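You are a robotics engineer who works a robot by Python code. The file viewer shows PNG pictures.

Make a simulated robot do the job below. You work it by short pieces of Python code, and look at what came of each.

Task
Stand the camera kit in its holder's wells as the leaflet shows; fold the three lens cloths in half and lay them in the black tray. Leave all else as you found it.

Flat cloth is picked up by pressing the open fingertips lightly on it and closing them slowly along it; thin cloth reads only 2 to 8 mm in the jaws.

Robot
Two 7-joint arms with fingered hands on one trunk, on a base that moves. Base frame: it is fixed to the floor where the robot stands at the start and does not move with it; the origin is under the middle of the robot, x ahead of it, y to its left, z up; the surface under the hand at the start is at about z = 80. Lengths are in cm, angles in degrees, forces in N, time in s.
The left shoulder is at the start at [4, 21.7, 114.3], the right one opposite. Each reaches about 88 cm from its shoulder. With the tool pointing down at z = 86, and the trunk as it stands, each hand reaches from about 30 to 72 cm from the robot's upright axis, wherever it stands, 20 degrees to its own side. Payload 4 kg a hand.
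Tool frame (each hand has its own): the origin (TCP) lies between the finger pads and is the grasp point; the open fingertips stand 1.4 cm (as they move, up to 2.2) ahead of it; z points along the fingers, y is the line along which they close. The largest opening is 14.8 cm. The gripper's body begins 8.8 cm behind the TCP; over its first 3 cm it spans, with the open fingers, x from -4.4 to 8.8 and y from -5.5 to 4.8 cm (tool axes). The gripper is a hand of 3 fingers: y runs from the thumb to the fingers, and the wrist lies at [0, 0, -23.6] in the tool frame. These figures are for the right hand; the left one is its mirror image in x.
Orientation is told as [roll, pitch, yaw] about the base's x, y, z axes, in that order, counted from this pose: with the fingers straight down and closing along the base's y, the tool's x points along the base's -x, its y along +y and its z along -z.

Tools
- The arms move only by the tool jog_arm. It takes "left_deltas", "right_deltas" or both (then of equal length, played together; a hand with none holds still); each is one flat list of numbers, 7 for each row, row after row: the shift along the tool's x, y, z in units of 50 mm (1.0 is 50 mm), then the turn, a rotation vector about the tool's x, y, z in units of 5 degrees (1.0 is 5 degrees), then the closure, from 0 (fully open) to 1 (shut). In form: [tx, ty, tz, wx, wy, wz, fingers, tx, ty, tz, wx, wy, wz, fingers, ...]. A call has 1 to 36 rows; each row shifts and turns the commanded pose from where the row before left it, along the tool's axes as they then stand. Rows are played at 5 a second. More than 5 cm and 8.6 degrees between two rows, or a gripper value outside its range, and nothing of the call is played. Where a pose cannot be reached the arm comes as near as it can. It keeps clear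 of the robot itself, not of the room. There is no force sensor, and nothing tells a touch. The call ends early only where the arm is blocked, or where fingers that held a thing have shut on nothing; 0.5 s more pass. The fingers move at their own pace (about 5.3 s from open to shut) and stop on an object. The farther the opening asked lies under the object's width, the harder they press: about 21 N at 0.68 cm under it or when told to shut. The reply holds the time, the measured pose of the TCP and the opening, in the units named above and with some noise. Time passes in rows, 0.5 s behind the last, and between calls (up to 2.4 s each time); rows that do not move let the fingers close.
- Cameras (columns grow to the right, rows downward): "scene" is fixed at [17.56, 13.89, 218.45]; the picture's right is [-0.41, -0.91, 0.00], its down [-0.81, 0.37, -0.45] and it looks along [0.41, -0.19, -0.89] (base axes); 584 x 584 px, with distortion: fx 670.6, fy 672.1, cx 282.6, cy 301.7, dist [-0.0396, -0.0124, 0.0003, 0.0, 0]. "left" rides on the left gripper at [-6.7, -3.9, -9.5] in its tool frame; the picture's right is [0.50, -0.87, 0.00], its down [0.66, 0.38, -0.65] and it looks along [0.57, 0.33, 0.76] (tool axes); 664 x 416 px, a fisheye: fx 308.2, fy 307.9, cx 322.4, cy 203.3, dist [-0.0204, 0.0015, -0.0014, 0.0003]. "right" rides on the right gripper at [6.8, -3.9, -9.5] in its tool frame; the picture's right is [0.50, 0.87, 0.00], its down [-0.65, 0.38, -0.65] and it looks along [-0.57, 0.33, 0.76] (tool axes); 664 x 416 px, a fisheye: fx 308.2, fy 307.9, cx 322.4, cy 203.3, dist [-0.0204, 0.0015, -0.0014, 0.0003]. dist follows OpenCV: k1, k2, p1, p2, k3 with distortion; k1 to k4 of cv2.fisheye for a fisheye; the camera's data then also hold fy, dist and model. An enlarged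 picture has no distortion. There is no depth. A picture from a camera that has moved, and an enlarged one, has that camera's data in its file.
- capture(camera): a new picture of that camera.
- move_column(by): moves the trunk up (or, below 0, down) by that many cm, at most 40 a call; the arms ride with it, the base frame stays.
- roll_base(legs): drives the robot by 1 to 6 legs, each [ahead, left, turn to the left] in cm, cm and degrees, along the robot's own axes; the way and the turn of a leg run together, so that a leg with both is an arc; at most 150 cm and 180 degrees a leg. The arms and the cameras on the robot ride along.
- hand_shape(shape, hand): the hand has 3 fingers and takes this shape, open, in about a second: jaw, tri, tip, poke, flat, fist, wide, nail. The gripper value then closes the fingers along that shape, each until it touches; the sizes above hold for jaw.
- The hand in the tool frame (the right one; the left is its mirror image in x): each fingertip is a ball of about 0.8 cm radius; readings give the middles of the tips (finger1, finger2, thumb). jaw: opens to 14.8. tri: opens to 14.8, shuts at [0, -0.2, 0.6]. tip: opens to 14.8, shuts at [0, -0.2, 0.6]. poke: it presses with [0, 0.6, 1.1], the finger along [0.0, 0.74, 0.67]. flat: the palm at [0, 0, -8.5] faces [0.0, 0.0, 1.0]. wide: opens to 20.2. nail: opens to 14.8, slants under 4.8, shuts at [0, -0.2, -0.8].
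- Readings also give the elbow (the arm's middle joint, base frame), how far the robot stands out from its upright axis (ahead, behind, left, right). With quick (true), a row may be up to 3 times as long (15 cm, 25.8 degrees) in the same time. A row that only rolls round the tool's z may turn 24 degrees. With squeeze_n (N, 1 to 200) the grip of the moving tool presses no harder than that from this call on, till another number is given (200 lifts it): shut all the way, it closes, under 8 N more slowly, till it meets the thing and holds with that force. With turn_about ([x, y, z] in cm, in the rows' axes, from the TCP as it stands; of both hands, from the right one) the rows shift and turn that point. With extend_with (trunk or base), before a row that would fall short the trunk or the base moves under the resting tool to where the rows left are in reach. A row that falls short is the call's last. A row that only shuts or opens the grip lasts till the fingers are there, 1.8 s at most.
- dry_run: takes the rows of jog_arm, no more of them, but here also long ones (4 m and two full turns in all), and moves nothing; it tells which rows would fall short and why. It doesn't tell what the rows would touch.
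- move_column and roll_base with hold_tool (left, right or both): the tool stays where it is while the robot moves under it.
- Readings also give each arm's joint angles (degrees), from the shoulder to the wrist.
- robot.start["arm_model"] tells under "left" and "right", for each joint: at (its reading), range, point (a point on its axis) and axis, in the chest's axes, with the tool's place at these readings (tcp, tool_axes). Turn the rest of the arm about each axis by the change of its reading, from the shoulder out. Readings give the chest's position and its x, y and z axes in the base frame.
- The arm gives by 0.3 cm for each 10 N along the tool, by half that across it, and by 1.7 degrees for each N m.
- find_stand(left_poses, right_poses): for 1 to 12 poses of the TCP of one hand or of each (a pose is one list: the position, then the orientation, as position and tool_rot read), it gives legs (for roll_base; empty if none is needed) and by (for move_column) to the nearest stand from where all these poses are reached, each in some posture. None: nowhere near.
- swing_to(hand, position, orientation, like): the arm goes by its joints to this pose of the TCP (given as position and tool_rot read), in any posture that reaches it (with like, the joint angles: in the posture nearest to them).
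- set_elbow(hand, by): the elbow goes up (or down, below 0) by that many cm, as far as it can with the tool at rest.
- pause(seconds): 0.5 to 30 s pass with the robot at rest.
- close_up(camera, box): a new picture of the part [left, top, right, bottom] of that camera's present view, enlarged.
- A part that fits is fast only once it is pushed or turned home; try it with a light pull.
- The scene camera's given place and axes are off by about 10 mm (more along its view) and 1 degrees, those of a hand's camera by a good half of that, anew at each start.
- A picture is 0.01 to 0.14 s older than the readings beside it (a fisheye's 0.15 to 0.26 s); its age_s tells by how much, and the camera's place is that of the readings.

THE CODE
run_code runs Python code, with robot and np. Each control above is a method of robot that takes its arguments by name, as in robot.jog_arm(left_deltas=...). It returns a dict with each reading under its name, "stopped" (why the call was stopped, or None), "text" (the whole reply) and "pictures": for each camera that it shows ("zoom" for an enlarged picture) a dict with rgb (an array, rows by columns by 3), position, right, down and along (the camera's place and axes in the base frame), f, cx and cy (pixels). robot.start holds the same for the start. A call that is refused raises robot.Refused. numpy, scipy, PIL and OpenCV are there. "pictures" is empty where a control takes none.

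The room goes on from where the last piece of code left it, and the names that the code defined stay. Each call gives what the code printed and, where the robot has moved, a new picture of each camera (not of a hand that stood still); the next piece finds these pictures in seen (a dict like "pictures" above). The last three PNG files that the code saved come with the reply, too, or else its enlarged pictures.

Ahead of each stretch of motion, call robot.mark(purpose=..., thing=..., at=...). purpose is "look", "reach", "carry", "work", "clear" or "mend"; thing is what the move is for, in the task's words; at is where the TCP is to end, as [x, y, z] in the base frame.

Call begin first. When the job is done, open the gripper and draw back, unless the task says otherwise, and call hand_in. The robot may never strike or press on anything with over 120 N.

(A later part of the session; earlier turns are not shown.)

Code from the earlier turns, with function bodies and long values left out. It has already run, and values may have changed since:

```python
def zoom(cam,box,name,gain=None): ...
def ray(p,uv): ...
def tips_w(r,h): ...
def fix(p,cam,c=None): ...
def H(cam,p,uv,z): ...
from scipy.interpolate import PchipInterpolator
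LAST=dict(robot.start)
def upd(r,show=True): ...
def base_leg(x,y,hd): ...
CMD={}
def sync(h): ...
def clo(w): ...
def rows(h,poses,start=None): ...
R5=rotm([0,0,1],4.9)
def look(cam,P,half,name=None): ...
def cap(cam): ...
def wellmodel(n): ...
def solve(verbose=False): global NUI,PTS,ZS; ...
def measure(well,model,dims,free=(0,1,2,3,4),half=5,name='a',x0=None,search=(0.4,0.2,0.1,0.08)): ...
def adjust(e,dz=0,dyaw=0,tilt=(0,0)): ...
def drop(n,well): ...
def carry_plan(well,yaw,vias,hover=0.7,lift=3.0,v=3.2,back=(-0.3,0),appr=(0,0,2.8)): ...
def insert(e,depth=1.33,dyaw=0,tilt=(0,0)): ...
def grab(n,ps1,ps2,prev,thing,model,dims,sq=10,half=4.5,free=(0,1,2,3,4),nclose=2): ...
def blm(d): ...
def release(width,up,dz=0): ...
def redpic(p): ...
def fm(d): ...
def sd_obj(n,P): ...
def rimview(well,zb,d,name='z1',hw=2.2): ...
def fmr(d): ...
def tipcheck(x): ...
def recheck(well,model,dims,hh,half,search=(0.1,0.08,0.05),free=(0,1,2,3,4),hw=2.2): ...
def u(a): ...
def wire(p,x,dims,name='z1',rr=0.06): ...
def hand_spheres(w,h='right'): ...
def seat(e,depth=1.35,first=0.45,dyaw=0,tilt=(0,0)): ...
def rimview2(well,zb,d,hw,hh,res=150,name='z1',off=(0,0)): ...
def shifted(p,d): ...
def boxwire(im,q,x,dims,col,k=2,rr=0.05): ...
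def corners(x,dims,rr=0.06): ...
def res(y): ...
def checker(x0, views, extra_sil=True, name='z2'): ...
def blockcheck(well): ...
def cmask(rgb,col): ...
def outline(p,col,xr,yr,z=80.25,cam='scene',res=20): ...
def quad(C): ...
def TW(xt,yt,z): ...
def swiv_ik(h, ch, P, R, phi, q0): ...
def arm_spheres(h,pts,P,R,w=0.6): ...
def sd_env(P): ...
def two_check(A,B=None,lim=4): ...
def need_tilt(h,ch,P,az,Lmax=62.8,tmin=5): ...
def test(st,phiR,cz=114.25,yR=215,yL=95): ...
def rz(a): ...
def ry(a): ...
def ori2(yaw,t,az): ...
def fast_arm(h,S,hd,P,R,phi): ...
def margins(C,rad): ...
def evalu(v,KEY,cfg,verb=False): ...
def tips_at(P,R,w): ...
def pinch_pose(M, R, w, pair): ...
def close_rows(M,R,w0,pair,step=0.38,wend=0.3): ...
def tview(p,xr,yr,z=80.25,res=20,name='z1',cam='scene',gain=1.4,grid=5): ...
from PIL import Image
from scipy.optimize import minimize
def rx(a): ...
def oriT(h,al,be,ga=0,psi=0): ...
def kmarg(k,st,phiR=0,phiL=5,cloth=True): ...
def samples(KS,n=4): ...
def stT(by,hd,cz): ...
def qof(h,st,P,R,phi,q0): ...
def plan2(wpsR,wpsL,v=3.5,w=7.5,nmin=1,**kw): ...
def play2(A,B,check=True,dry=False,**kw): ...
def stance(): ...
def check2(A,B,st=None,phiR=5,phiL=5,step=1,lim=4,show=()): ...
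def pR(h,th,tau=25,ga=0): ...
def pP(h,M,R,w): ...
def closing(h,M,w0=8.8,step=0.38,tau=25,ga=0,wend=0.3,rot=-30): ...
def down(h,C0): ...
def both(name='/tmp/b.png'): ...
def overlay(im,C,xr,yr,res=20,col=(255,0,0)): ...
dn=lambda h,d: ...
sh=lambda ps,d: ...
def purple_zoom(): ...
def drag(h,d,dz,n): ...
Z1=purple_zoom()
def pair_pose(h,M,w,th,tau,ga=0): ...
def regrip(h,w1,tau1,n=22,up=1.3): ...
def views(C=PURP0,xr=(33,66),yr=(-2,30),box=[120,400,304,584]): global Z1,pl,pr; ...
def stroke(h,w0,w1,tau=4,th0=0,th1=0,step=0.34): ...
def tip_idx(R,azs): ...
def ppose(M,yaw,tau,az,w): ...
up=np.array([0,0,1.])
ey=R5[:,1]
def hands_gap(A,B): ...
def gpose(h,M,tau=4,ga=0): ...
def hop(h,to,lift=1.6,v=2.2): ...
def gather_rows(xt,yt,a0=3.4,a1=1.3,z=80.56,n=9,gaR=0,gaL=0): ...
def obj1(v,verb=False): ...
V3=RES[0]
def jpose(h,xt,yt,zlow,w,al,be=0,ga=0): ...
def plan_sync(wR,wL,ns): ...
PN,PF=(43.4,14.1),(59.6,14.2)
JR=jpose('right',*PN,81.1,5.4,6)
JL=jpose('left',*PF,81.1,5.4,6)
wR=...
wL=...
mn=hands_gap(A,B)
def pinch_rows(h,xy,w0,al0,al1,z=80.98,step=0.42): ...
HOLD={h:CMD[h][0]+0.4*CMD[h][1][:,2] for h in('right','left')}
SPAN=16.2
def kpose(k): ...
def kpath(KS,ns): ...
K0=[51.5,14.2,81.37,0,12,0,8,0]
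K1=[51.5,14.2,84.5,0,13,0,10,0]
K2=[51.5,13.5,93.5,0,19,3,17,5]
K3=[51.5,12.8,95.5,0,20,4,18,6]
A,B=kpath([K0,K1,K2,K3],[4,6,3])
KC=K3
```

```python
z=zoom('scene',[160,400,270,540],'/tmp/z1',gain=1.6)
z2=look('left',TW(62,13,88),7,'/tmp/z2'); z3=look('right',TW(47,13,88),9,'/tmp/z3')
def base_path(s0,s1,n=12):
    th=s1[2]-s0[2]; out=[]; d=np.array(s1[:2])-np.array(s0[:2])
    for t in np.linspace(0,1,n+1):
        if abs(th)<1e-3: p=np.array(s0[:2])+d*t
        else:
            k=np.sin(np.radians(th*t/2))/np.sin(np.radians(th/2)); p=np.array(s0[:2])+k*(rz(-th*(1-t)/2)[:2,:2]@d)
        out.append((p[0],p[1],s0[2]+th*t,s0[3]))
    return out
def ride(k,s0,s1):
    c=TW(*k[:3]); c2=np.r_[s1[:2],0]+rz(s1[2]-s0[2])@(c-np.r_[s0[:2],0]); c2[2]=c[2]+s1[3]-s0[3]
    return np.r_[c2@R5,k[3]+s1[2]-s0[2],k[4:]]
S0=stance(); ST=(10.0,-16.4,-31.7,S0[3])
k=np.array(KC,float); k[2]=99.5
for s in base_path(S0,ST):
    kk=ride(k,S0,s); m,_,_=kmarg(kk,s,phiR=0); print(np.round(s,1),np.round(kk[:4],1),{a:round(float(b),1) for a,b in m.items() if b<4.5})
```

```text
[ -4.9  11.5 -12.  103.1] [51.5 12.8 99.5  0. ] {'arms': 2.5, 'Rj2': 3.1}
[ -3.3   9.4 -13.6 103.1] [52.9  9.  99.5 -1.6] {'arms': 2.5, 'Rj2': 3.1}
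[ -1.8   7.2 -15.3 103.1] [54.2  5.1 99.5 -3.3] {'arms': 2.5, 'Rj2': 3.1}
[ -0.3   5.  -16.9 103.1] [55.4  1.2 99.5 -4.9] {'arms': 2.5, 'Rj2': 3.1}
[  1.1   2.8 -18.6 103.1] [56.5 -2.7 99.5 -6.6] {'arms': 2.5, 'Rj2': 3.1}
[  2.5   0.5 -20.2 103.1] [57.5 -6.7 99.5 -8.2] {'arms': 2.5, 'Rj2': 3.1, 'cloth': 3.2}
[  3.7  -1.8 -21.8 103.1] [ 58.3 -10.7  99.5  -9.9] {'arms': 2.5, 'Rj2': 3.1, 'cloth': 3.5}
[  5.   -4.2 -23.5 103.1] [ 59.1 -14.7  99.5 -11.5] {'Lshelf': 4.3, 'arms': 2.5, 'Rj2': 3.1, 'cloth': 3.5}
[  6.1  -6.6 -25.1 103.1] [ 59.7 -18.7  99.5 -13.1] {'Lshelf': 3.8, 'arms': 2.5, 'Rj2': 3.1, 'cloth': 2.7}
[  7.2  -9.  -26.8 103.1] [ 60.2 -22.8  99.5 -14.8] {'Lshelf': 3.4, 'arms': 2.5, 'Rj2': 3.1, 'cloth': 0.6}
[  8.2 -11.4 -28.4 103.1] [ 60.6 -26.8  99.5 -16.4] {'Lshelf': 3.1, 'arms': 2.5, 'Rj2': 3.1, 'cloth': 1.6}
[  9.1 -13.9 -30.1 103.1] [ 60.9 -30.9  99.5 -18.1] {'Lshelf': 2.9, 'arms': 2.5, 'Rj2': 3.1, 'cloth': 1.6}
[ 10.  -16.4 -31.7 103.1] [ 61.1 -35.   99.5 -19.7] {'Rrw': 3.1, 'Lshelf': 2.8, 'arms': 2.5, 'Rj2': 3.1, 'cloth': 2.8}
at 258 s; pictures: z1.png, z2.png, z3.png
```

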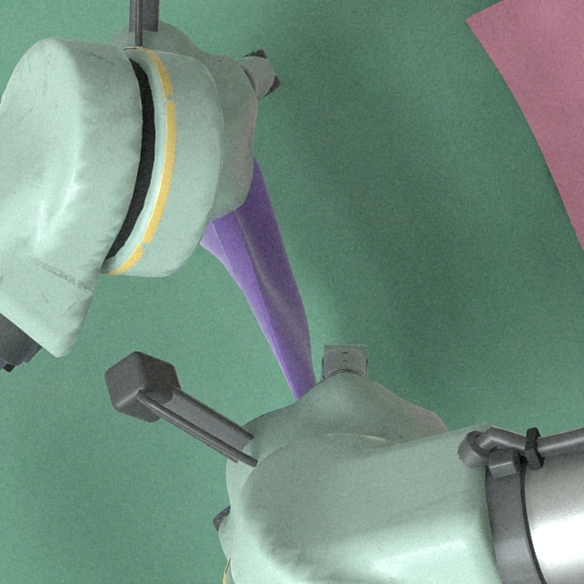

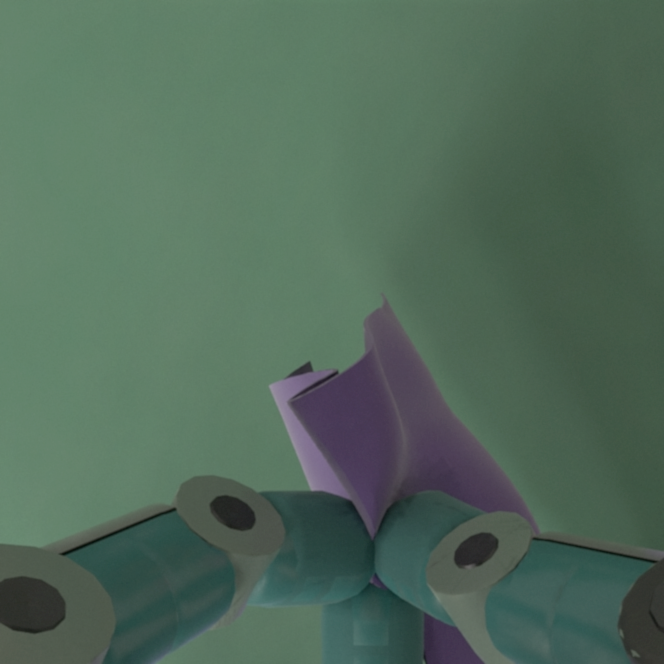

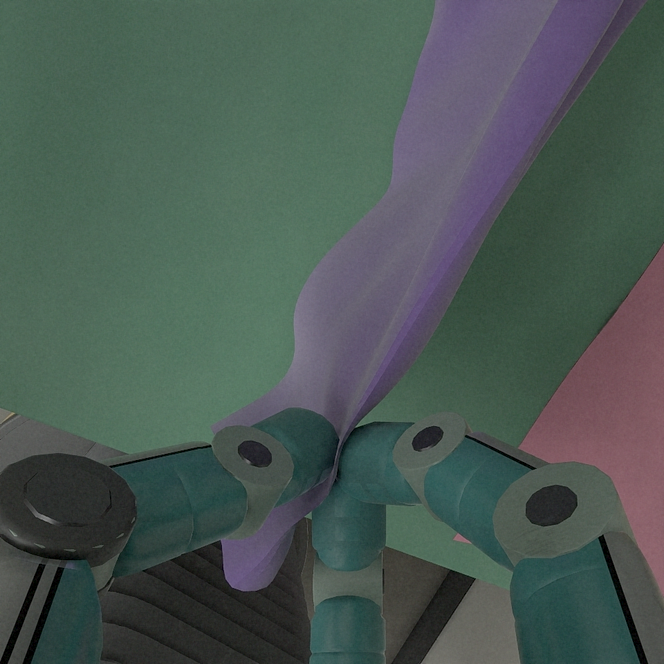

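```python
pl_=fix(z2,'left'); Pp=CMD['left'][0]+0.4*CMD['left'][1][:,2]
for uv in [(385,296),(310,362)]:
    d=ray(pl_,uv)[0]; o=pl_['position']-Pp; b=o@d; t=-b+np.sqrt(b*b-(o@o-12.1**2)); print(((pl_['position']+t*d)@R5).round(1))
K4=[50.3,12.0,100,0,21,5,19,9]
A,B=kpath([KC,K4],[4]); 
S0=stance()
for s in base_path(S0,ST)[6:]:
    kk=ride(np.array(K4,float),S0,s); m,_,_=kmarg(kk,s,phiR=20); print(np.round(s,1),np.round(kk[:4],1),{a:round(float(b),1) for a,b in m.items() if b<4.5})
robot.mark(purpose='carry',thing='purple lens cloth',at=[float(x) for x in TW(69.6,-46.5,84)])
r=play2(A,B); KC=np.array(K4,float); S0=stance()
leg=base_leg(*ST[:3]); print(leg)
r=upd(robot.roll_base(legs=[leg]),False); print(r['stopped'],LAST['time'],LAST['robot x, y, heading'],LAST['chest position'],LAST['right_elbow'],LAST['left_elbow'],LAST['right_width'],LAST['left_width'])
def resync():
    for h in('right','left'): sync(h)
resync(); KC=ride(KC,S0,stance()); print(KC,[np.round(kpose(KC)[0][h][0]-CMD[h][0],2) for h in('right','left')])
```

```text
[63.7 11.4 84.2]
[63.2 14.3 84. ]
[  3.7  -1.8 -21.8 103.1] [ 57.  -11.3 100.   -9.9] {'arms': 2.2, 'cloth': 4.2}
[  5.   -4.2 -23.5 103.1] [ 57.7 -15.2 100.  -11.5] {'arms': 2.2, 'cloth': 4.2}
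[  6.1  -6.6 -25.1 103.1] [ 58.4 -19.2 100.  -13.1] {'arms': 2.2, 'cloth': 3.5}
[  7.2  -9.  -26.8 103.1] [ 58.9 -23.3 100.  -14.8] {'Lshelf': 4.4, 'arms': 2.2, 'cloth': 2.0}
[  8.2 -11.4 -28.4 103.1] [ 59.2 -27.3 100.  -16.4] {'Lshelf': 4.0, 'arms': 2.2, 'cloth': 2.8}
[  9.1 -13.9 -30.1 103.1] [ 59.5 -31.3 100.  -18.1] {'Lshelf': 3.8, 'arms': 2.2, 'cloth': 2.9}
[ 10.  -16.4 -31.7 103.1] [ 59.7 -35.3 100.  -19.7] {'Rrw': 3.1, 'Lshelf': 3.6, 'arms': 2.2, 'cloth': 4.0}
right t 259.8 pos [40.84, 15.51, 100.44] rot [5.4, 20.8, -173.0] w 0.91 | off [-0.04 -0.07  0.07] [-0.06  0.11  0.17] 
  tips [[0.39, 0.35, 0.26], [-0.57, 0.38, 0.36], [-0.01, -0.97, 0.42]] q [131.4, -5.8, -101.1, 90.3, -96.7, 90.4, -42.7] elbow [22.4, -9.4, 126.6] chest z 103.1
left t 259.8 pos [56.96, 17.1, 100.39] rot [-9.4, -19.1, 7.7] w 1.42 | off [-0.07  0.11  0.02] [ 0.15 -0.33 -0.25] 
  tips [[-0.67, 0.27, 0.35], [0.72, 0.31, 0.22], [0.03, -1.03, 0.36]] q [113.7, 34.5, -91.6, 88.7, -120.4, 106.5, -50.8] elbow [35.8, 43.8, 115.9] chest z 103.1
[24.34796692468482, -20.434031372198355, -19.7]
None 262.7 [9.84, -16.06, -31.8] [10.27, -16.21, 103.1] [28.6, -45.4, 126.6] [59.0, 0.3, 115.9] 0.91 1.42
[ 59.49 -35.08 100.   -19.8   21.     5.    19.     9.  ] [array([ 0.02,  0.34, -0.07]), array([-0.02,  0.09, -0.04])]
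at 263 s; pictures: scene, right, left
```

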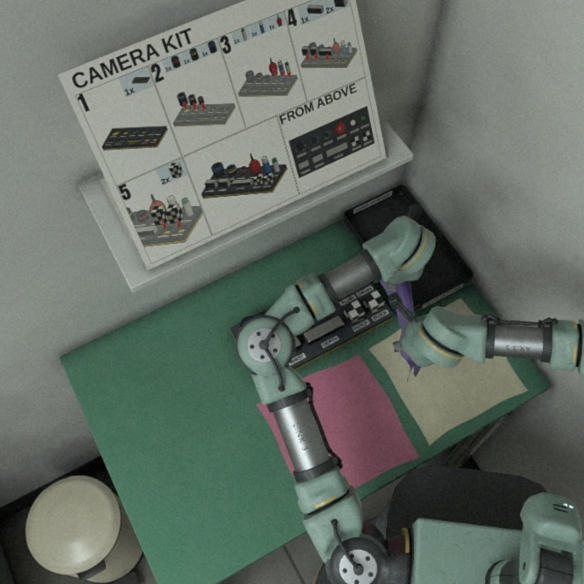

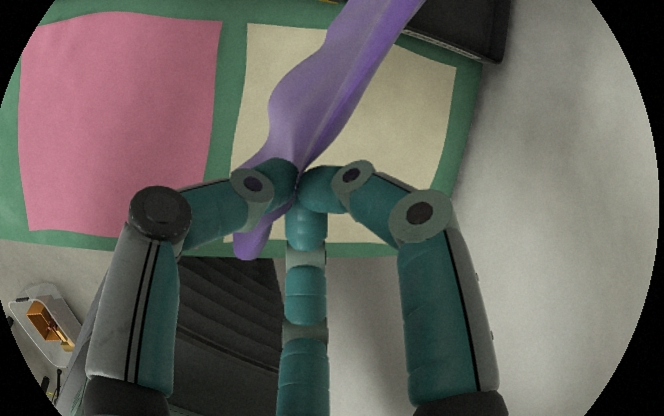

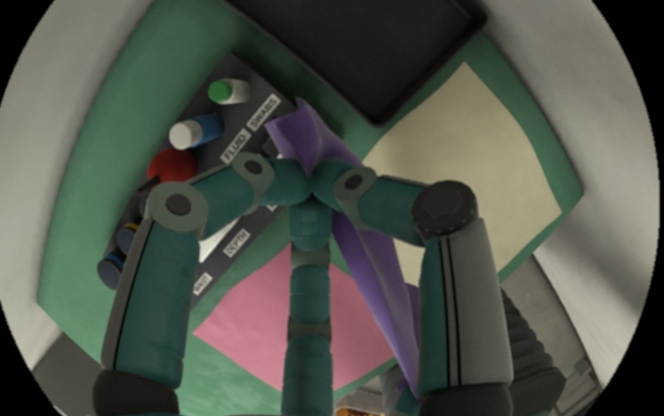

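```python
XC=78.3
LAYYZ=[(-56.3,92.3),(-55.2,91.3),(-53.4,90.0),(-51.7,88.5),(-49.5,86.5),(-47.9,85.0),(-46.6,83.7)]
def lay_keys(v,dz=0,dy=0):
    n=len(LAYYZ); y=np.array([p[0] for p in LAYYZ]); t=(y-y[0])/(y[-1]-y[0])
    return [np.r_[XC,LAYYZ[i][0]+dy*t[i],LAYYZ[i][1]+dz,0,v[:4]*(1-t[i])+v[4:8]*t[i]] for i in range(n)]
def cost(KS,st,phis=(15,),verb=False,cloth=True):
    ms=[]
    for k in KS:
        for ph in phis:
            m,A,B=kmarg(k,st,phiR=ph,phiL=8,cloth=cloth); ms+=list(m.values())
        if verb: print(np.round(k,1),round(A[2],1),round(B[2],1),{a:round(float(b),1) for a,b in m.items() if b<3.3})
    return np.log(np.exp(-3*np.array(ms)).sum())/3
SN=stance()
def o2(v,verb=False): return cost(lay_keys(v)[::2],SN,verb=verb,cloth=False)+0.001*np.sum((v[::2]-20)**2)+0.002*v[1::2].sum()
r_=minimize(o2,V3[3:11],method='BFGS',options=dict(maxiter=60,eps=1e-2)); VL=r_.x; print(np.round(VL,1)); o2(VL,True)
KL=lay_keys(VL)
def inkeys(v): return [KC,v[:8],np.r_[XC-0.3,v[8],96.6,0,v[9:13]],KL[0]]
def o3(v,verb=False):
    S=samples(inkeys(v),4); d=np.diff(S,2,axis=0)*[1,1,1,.2,.15,.15,.15,.15]
    return cost(S[1:-2],SN,verb=verb)+0.1*np.sum(d**2)
v0=np.r_[69,-45,99,-10,21,12,19,30,-53.5,VL[:4]*[1,0.9,1,0.9]]
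r_=minimize(o3,v0,method='BFGS',options=dict(maxiter=50,eps=1e-2)); VI=r_.x; print(np.round(VI,1)); o3(VI,True)
```

```text
[25.3 22.5 20.9 62.3 23.7 -4.7 19.6 26.1]
[ 78.3 -56.3  92.3   0.   25.3  22.5  20.9  62.3] 62.8 63.2 {'Rrw': 1.8, 'Lrw': 3.2, 'Lbw': 3.0, 'arms': 3.3, 'Lreach': 3.2, 'Rj2': 2.6}
[ 78.3 -53.4  90.    0.   24.8  14.4  20.5  51.5] 62.8 63.0 {'Lbw': 2.9, 'arms': 2.9, 'Rj2': 2.6}
[ 78.3 -49.5  86.5   0.   24.2   3.4  20.   36.9] 62.8 63.3 {'Rrw': 3.1, 'Lbw': 2.8, 'arms': 2.5, 'Lreach': 3.1, 'Rj2': 2.6}
[ 78.3 -46.6  83.7   0.   23.7  -4.7  19.6  26.1] 62.8 63.8 {'Rrw': 3.1, 'Rrim': 2.1, 'Rfloor': 1.8, 'Lbw': 2.7, 'Lrim': 1.7, 'Lfloor': 1.5, 'arms': 2.3, 'Lreach': 2.1, 'Rj2': 2.5}
[ 70.1 -42.9  97.7  -9.9  34.3  26.7  23.   42.6 -48.9  30.   20.2  20.8  52.5]
[ 62.4 -37.2  99.3 -17.3  26.2  13.4  20.6  19.9] 51.2 51.3 {'Lshelf': 2.2, 'arms': 2.4}
[ 65.1 -39.2  98.7 -14.8  30.4  20.3  21.9  29.5] 51.8 52.1 {'Lshelf': 2.1, 'arms': 2.6, 'Rj2': 2.9, 'cloth': 2.4}
[ 67.7 -41.1  98.2 -12.4  33.3  25.   22.7  37.3] 52.4 53.0 {'Lshelf': 2.9, 'arms': 2.7, 'Rj2': 3.0, 'cloth': 2.5}
[ 70.1 -42.9  97.7  -9.9  34.3  26.7  23.   42.6] 53.3 54.4 {'Rrw': 3.1, 'arms': 2.6}
[ 72.6 -44.5  97.4  -7.   33.9  25.7  22.7  45.8] 55.0 56.2 {'Rrw': 2.6, 'arms': 2.7}
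[ 75.1 -45.9  97.2  -3.7  32.7  23.4  21.9  48.2] 57.2 58.1 {'Rrw': 2.5, 'arms': 3.0}
[ 77.1 -47.3  97.   -1.1  31.3  21.2  21.1  50.3] 59.3 59.7 {'Rrw': 3.0, 'arms': 3.2, 'clothrim': 3.1}
[ 78.  -48.9  96.6   0.   30.   20.2  20.8  52.5] 60.7 60.7 {'Lbw': 3.2, 'Rj2': 3.0, 'clothrim': 3.1}
[ 78.1 -50.6  96.    0.   28.9  20.2  20.8  55. ] 61.3 61.2 {'Rrw': 3.3, 'Lbw': 3.1, 'Rj2': 3.0, 'clothrim': 3.3}
[ 78.2 -52.4  95.    0.   27.7  20.5  20.8  57.4] 61.8 61.8 {'Rrw': 3.2, 'Lbw': 3.0, 'Rj2': 2.9}
at 263 s; pictures: none, as the robot has not moved
```

```python
def lay_keys(v,dz=0,dy=0):
    n=len(LAYYZ); y=np.array([p[0] for p in LAYYZ]); t=(y-y[0])/(y[-1]-y[0])
    return [np.r_[XC,LAYYZ[i][0]+0.4*(1-t[i])+dy*t[i],LAYYZ[i][1]+dz,2.8*(1-t[i]),v[:4]*(1-t[i])+v[4:8]*t[i]] for i in range(n)]
r_=minimize(o2,VL,method='BFGS',options=dict(maxiter=40,eps=1e-2)); VL=r_.x; o2(VL,True); KL=lay_keys(VL)
KS=inkeys(VI); K01=samples(KS,4)[1]*0.35+0.65*np.array(KS[0]); Kend=samples(KS,4)[-2]*0.3+0.7*KL[0]
KS2=[KS[0],K01,KS[1],KS[2],Kend,KS[3]]
A,B=kpath(KS2,[1,6,5,5,2]); check2(A,B,phiR=30,phiL=10,step=2)
print(np.round(np.abs(np.array(rows('left',B)).reshape(-1,7)[:,3:6]).max(1)*5,1))
robot.mark(purpose='carry',thing='purple lens cloth',at=[float(x) for x in A[-1][0]])
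r=play2(A,B); KC=KL[0]
both();
```

```text
[ 78.3 -55.9  92.3   2.8  24.7  31.9  18.5  61.7] 61.8 62.9 {'Rrw': 1.8, 'Lbw': 2.9, 'arms': 2.7, 'Rj2': 2.8}
[ 78.3 -53.1  90.    2.   24.5  21.1  18.8  51.1] 62.3 62.9 {'Lbw': 2.8, 'arms': 2.6, 'Rj2': 2.5}
[ 78.3 -49.4  86.5   0.8  24.1   6.4  19.2  36.8] 62.6 63.3 {'Lbw': 2.7, 'arms': 2.4, 'Lreach': 3.1, 'Rj2': 2.4}
[ 78.3 -46.6  83.7   0.   23.9  -4.5  19.6  26.1] 62.8 63.8 {'Rrw': 3.0, 'Rrim': 2.0, 'Rfloor': 1.8, 'Lbw': 2.7, 'Lrim': 1.7, 'Lfloor': 1.5, 'arms': 2.3, 'Lreach': 2.1, 'Rj2': 2.6}
18 qR [ 106.  -11. -113.   45. -119.   79.  -99.] eR [ 36.2 -46.6 112.1] qL [  93.   20. -101.   38.  -61.   30.  -48.] eL [ 60.  -10.3 104.4]
rows 19 {'arms': (2.3, 'cam', 'neck', 0), 'L:shelf': (2.8, 'wrist', 2), 'R:rightwall': (1.3, 'f150.1', 18), 'L:backwall': (2.9, 'cam', 16), 'L:rightwall': (2.9, 'f270.0', 18)} [(12, 18, array([ 106.,  -11., -113.,   45., -119.,   79.,  -99.])), (36, 18, array([  93.,   20., -101.,   38.,  -61.,   30.,  -48.]))]
[3.4 4.1 4.7 4.8 4.6 3.9 2.8 2.3 2.3 2.1 1.8 1.4 1.7 1.8 1.7 1.4 0.8 0.4 0.2]
right t 267.7 pos [74.54, -50.01, 92.64] rot [34.4, 20.9, -158.4] w 0.91 | off [-0.03 -0.09  0.03] [ 0.1  -0.08  0.23] 
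  tips [[0.39, 0.35, 0.26], [-0.57, 0.38, 0.36], [-0.01, -0.97, 0.42]] q [111.0, -11.5, -122.9, 47.5, -107.5, 72.6, -94.8] elbow [35.4, -46.0, 114.3] chest z 103.1
left t 267.7 pos [90.65, -47.64, 92.49] rot [-63.1, -8.7, 24.2] w 1.41 | off [ 0.   -0.03  0.01] [-0.08 -0.1   0.06] 
  tips [[-0.67, 0.27, 0.35], [0.57, 0.28, 0.2], [0.03, -1.03, 0.36]] q [81.6, 19.1, -59.5, 40.0, -109.7, 46.0, -42.9] elbow [59.5, -10.3, 99.6] chest z 103.1
at 268 s; pictures: scene, right, left, b.png
```

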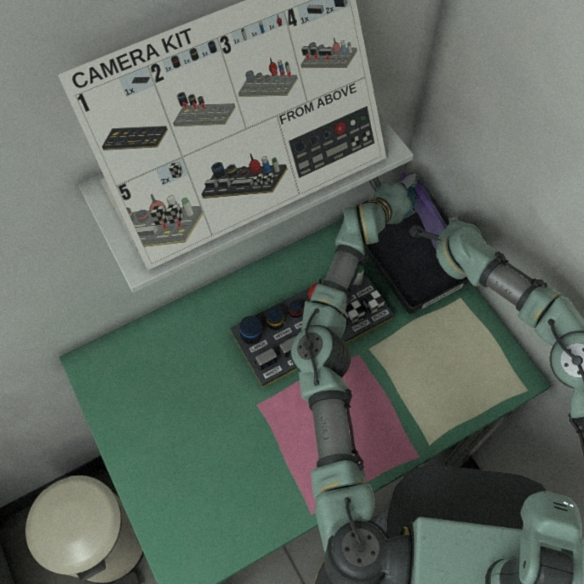

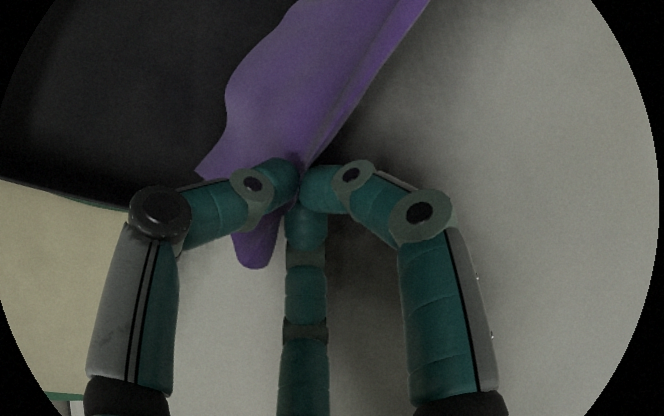

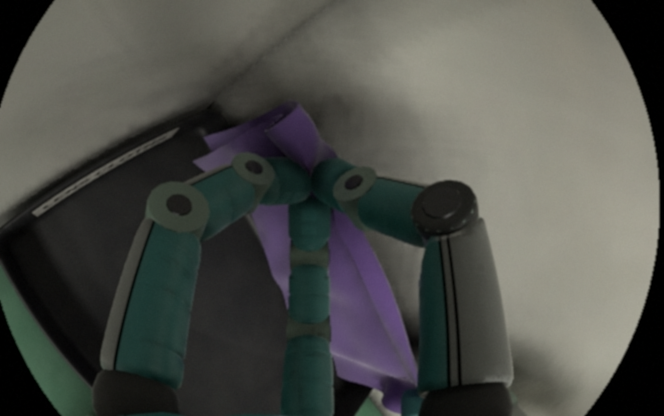

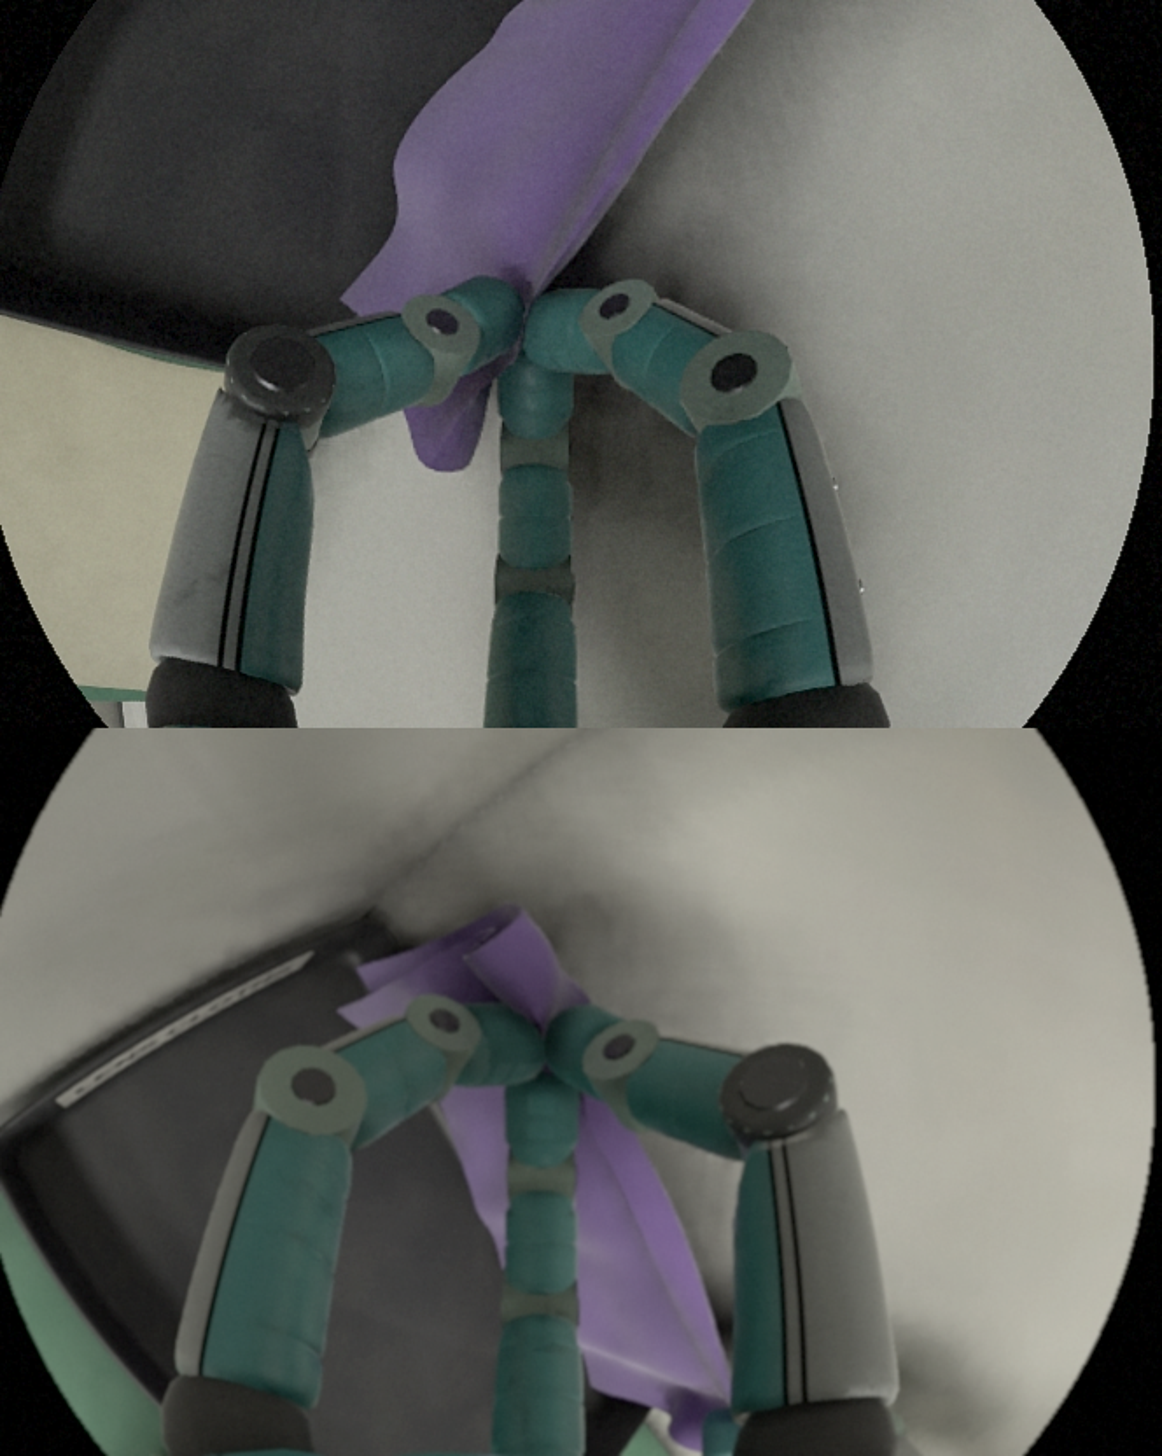

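```python
pr,pl=cap('right'),cap('left')
def on_sphere(cam,p,uv,h,rad):
    q=fix(p,cam); Pp=CMD[h][0]+0.4*CMD[h][1][:,2]; d=ray(q,uv)[0]; o=q['position']-Pp; b=o@d; t=-b+np.sqrt(b*b-(o@o-rad**2)); return ((q['position']+t*d)@R5).round(1)
for uv in [(205,139),(194,162)]: print('far',on_sphere('left',pl,uv,'left',12.1),(H('left',pl,uv,80.6)@R5).round(1))
for uv in [(196,172)]: print('near',on_sphere('right',pr,uv,'right',11.8),(H('right',pr,uv,80.6)@R5).round(1))
for uv in [(226,122),(225,95),(245,60),(282,22)]: print('hem',(H('right',pr,uv,81)@R5).round(1))
for uv in [(250,218),(275,285),(286,303)]: print('hemL',(H('left',pl,uv,81)@R5).round(1))
z=zoom('scene',[370,150,500,280],'/tmp/z1',gain=1.8)
```

```text
far [ 91.2 -58.3  81.6] [ 91.3 -58.9  80.6]
far [ 90.2 -57.   80.9] [ 90.2 -57.2  80.6]
near [ 66.4 -57.4  81.2] [ 66.2 -57.7  80.6]
hem [ 70.6 -58.   81. ]
hem [ 72.2 -56.9  81. ]
hem [ 75.  -56.9  81. ]
hem [ 78.9 -57.8  81. ]
hemL [ 84.3 -58.8  81. ]
hemL [ 78.7 -57.6  81. ]
hemL [ 76.8 -57.5  81. ]
at 268 s; pictures: z1.png
```

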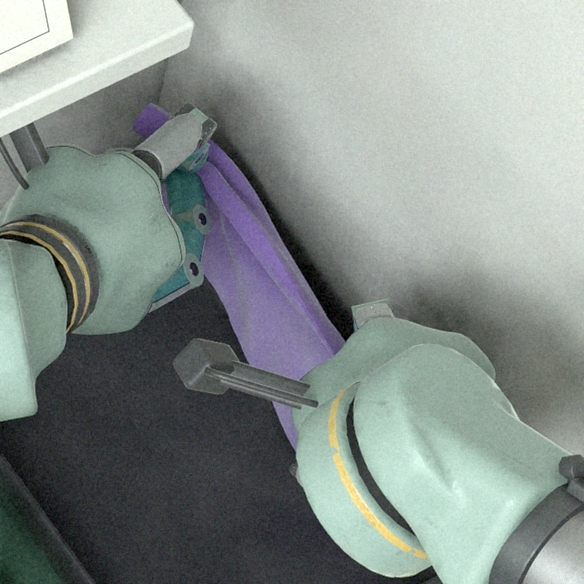

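```python
KL=lay_keys(VL,dy=0.3)
A,B=kpath(KL,[2,2,2,2,2,3]); check2(A,B,phiR=25,phiL=-25,step=1,lim=3)
robot.mark(purpose='carry',thing='purple lens cloth',at=[float(x) for x in A[-1][0]])
r=play2(A,B); KC=KL[-1]
both(); z=zoom('scene',[340,170,490,320],'/tmp/z1',gain=1.8)
```

```text
12 qR [  99.  -11. -112.   39.  -85.   69.  -98.] eR [ 36.9 -47.1 107.8] qL [  85.   16.  -64.   31. -134.   78.  -59.] eL [ 59.3 -12.4 101.3]
rows 13 {'R:rightwall': (1.7, 'f150.1', 0), 'L:backwall': (2.7, 'cam', 4), 'arms': (2.3, 'cam', 'neck', 10), 'R:trayrim': (1.2, 'f270.1', 12), 'L:trayrim': (0.7, 'f150.1', 12)} [(12, 12, array([  99.,  -11., -112.,   39.,  -85.,   69.,  -98.])), (29, 12, array([  85.,   16.,  -64.,   31., -134.,   78.,  -59.]))]
right t 271.3 pos [73.79, -40.29, 84.11] rot [-4.8, 23.7, -176.8] w 0.91 | off [ 0.05 -0.11  0.05] [-0.08  0.07  0.24] 
  tips [[0.39, 0.35, 0.26], [-0.57, 0.38, 0.36], [-0.01, -0.97, 0.42]] q [98.5, -9.4, -106.7, 41.0, -91.3, 70.9, -97.1] elbow [36.4, -47.7, 107.6] chest z 103.1
left t 271.3 pos [89.9, -38.66, 84.11] rot [-27.5, -17.3, 14.0] w 1.39 | off [ 0.01 -0.06  0.07] [-0.04  0.19  0.2 ] 
  tips [[-0.67, 0.27, 0.35], [0.57, 0.28, 0.2], [0.03, -1.03, 0.36]] q [88.9, 18.3, -80.4, 33.6, -118.9, 72.6, -53.7] elbow [59.4, -11.2, 103.0] chest z 103.1
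at 271 s; pictures: scene, right, left, b.png, z1.png
```

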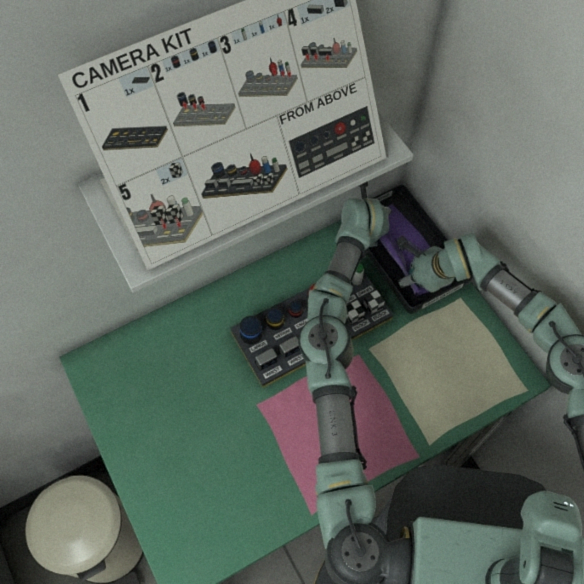

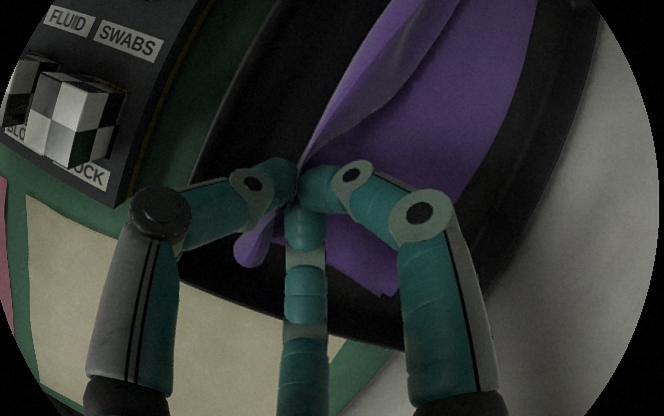

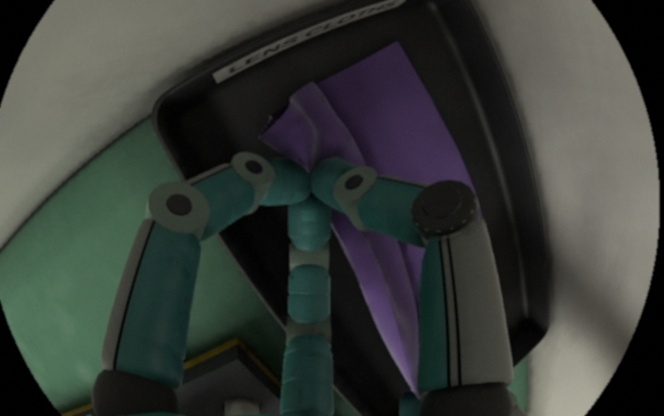

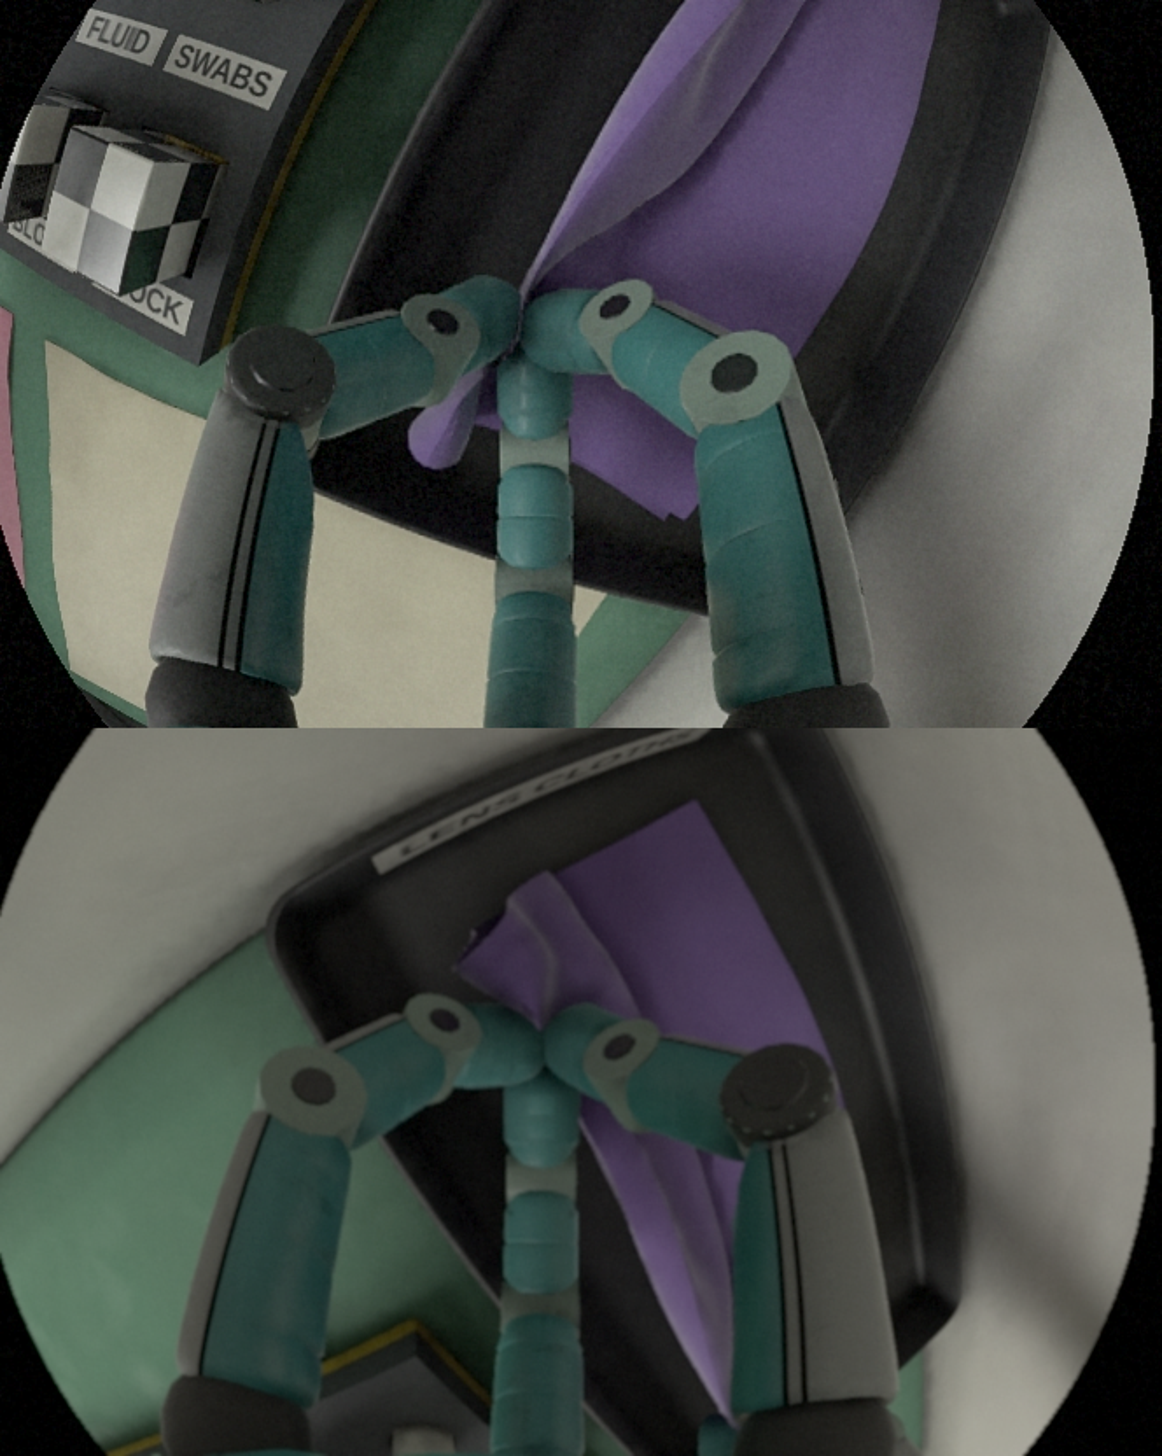

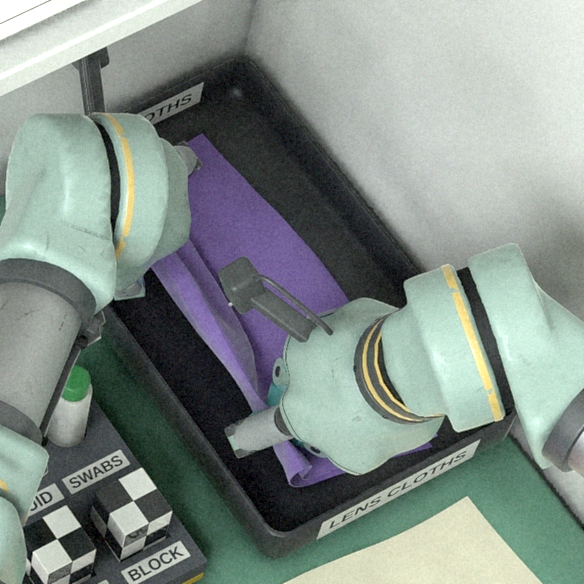

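```python
def trayviews(z=80.6):
    global pr,pl,Z1
    pr,pl=cap('right'),cap('left'); Z1=robot.close_up(camera='scene',box=[335,175,485,325])['pictures']['zoom']
    ims=[tview(p,(61,96),(-62,-38),z=z,cam=c,name=None,gain=g,res=24) for p,c,g in ((Z1,'scene',2.0),(pr,'right',1.8),(pl,'left',1.8))]
    Image.fromarray(np.hstack(ims)).save('/tmp/z1.png')
trayviews()
z2=look('left',TW(88,-48,82),5,'/tmp/z2'); z3=look('right',TW(69,-48,82),6,'/tmp/z3')
```

```text
at 271 s; pictures: z1.png, z2.png, z3.png
```

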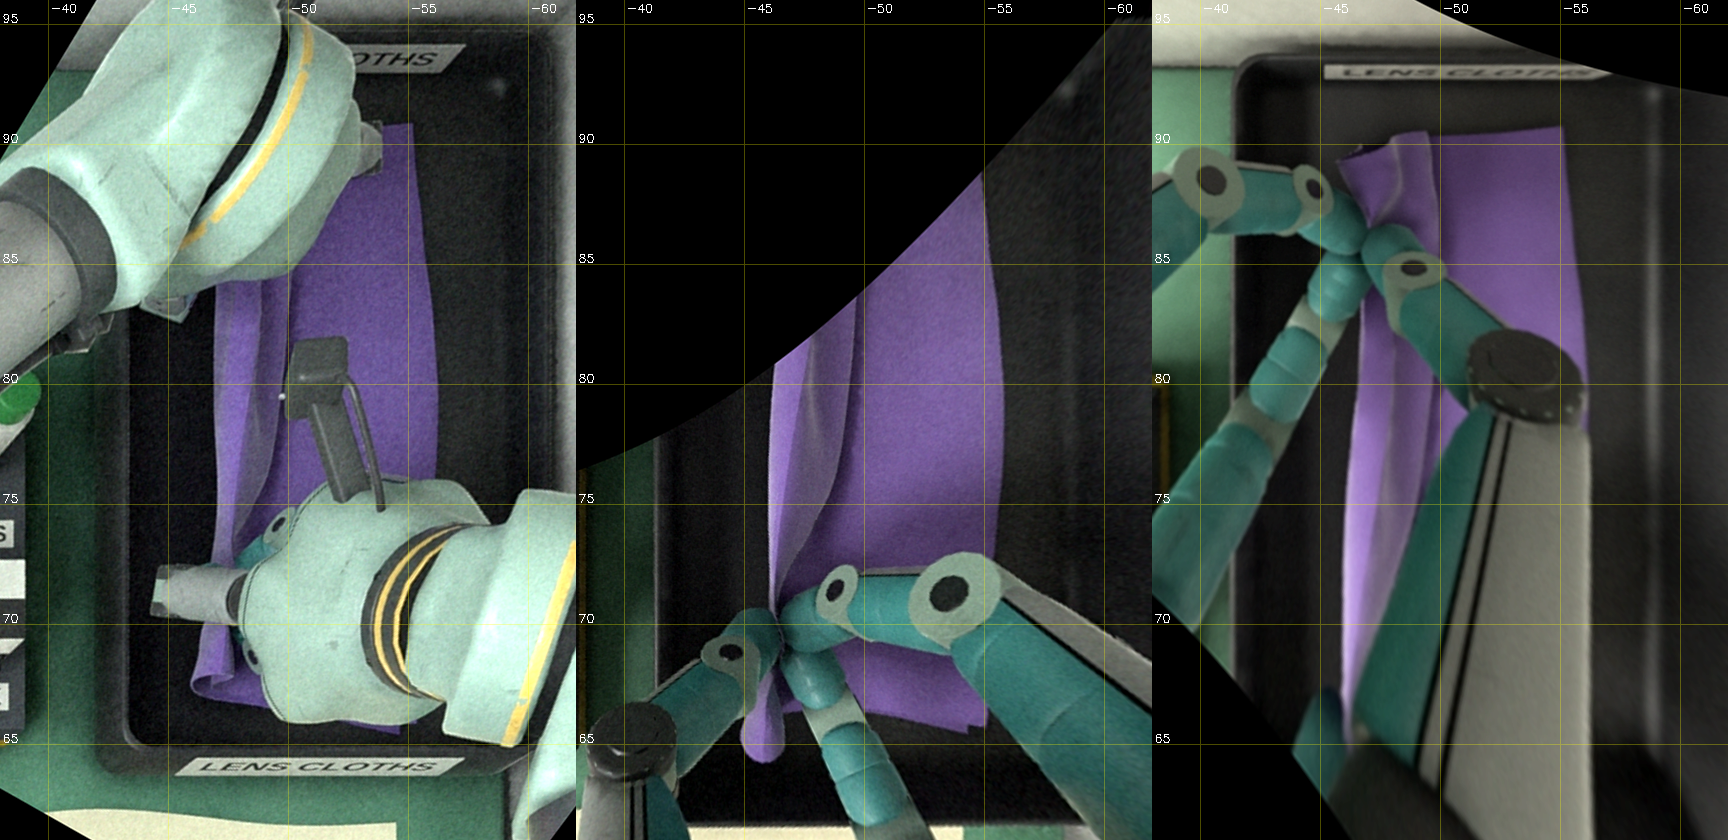

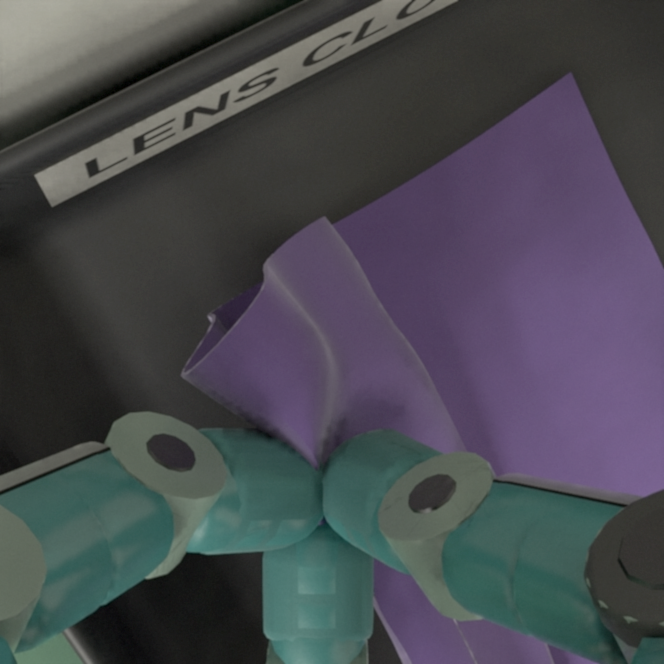

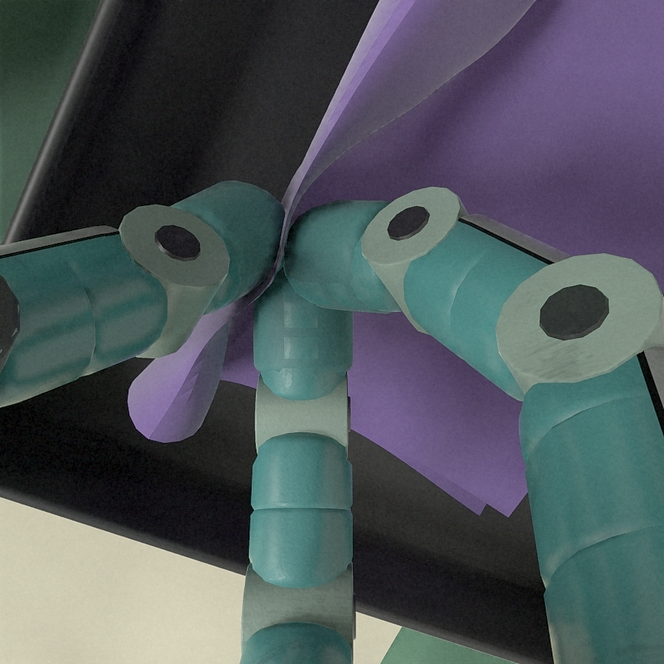

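```python
def release_rows(k,dy=0.7,w=3.0,top=93):
    ks=[]; k=np.array(k,float)
    prof=[(0.6*dy,0.15,0),(dy,0.35,w),(dy+0.2,0.7,w),(dy+0.3,1.2,w),(dy+0.4,2.0,w),(dy+0.6,3.3,w),(dy+1.0,5.0,w),(dy+1.5,7.0,w),(dy+2,8.6,w),(dy+2.2,9.3,w)]
    A=[];B=[]
    for y,z,ww in prof:
        kk=k+[-0.25*max(z-1,0),y,z,0,0,0,0,0]; ps=kpose(kk)[0]; c=1.0 if ww==0 else clo(ww)
        A.append((*ps['right'],c)); B.append((*ps['left'],c)); ks.append(kk)
    return A,B,ks
A,B,ks=release_rows(KC)
for i,(a,b) in enumerate(zip(A,B)):
    w=min(3.0,0.6+0.56*max(i-0.5,0)); o=[]
    for h,p in (('right',a),('left',b)):
        S_,N_=hand_spheres(w,h); C=S_[:,:3]@p[1].T+p[0]; d=sd_env(C); o.append((round((d['trayrim']-S_[:,3]).min(),2),round((C[:,2]-S_[:,3]).min(),1)))
    print(i,w,o,round(kmarg(ks[i],stance(),phiR=20)[0]['Lshelf']/0.7,1))
robot.mark(purpose='clear',thing='purple lens cloth',at=[float(x) for x in A[-1][0]])
r=play2(A,B); KC=ks[-1]
trayviews(); both();
```

```text
0 0.6 [(np.float64(0.94), np.float64(82.3)), (np.float64(0.52), np.float64(82.3))] 15.3
1 0.88 [(np.float64(0.9), np.float64(82.5)), (np.float64(0.43), np.float64(82.4))] 15.1
2 1.44 [(np.float64(0.88), np.float64(82.7)), (np.float64(0.48), np.float64(82.6))] 14.8
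3 2.0 [(np.float64(1.0), np.float64(83.1)), (np.float64(0.65), np.float64(83.0))] 14.3
4 2.56 [(np.float64(1.54), np.float64(83.8)), (np.float64(1.13), np.float64(83.6))] 13.5
5 3.0 [(np.float64(2.73), np.float64(85.0)), (np.float64(2.14), np.float64(84.8))] 12.2
6 3.0 [(np.float64(4.38), np.float64(86.7)), (np.float64(3.47), np.float64(86.5))] 10.5
7 3.0 [(np.float64(5.97), np.float64(88.7)), (np.float64(5.25), np.float64(88.5))] 8.5
8 3.0 [(np.float64(7.3), np.float64(90.3)), (np.float64(6.76), np.float64(90.1))] 6.9
9 3.0 [(np.float64(7.92), np.float64(91.0)), (np.float64(7.44), np.float64(90.8))] 6.2
right t 274.6 pos [71.35, -37.53, 93.43] rot [-4.8, 23.8, -176.7] w 3.1 | off [-0.07 -0.07  0.07] [-0.08 -0.03  0.34] 
  tips [[1.99, 1.11, 0.65], [-1.91, 1.27, 0.64], [0.07, -2.27, 0.63]] q [109.2, -7.3, -104.8, 50.2, -90.1, 77.2, -92.1] elbow [34.8, -48.2, 114.2] chest z 103.1
left t 274.6 pos [87.52, -35.88, 93.4] rot [-27.5, -17.3, 14.0] w 2.86 | off [-0.06  0.    0.06] [-0.04  0.19  0.2 ] 
  tips [[-2.01, 1.22, 0.61], [2.02, 1.22, 0.58], [-0.02, -2.34, 0.6]] q [97.7, 26.7, -83.6, 50.3, -120.4, 83.1, -48.1] elbow [60.4, -5.9, 108.1] chest z 103.1
at 275 s; pictures: scene, right, left, z1.png, b.png
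```

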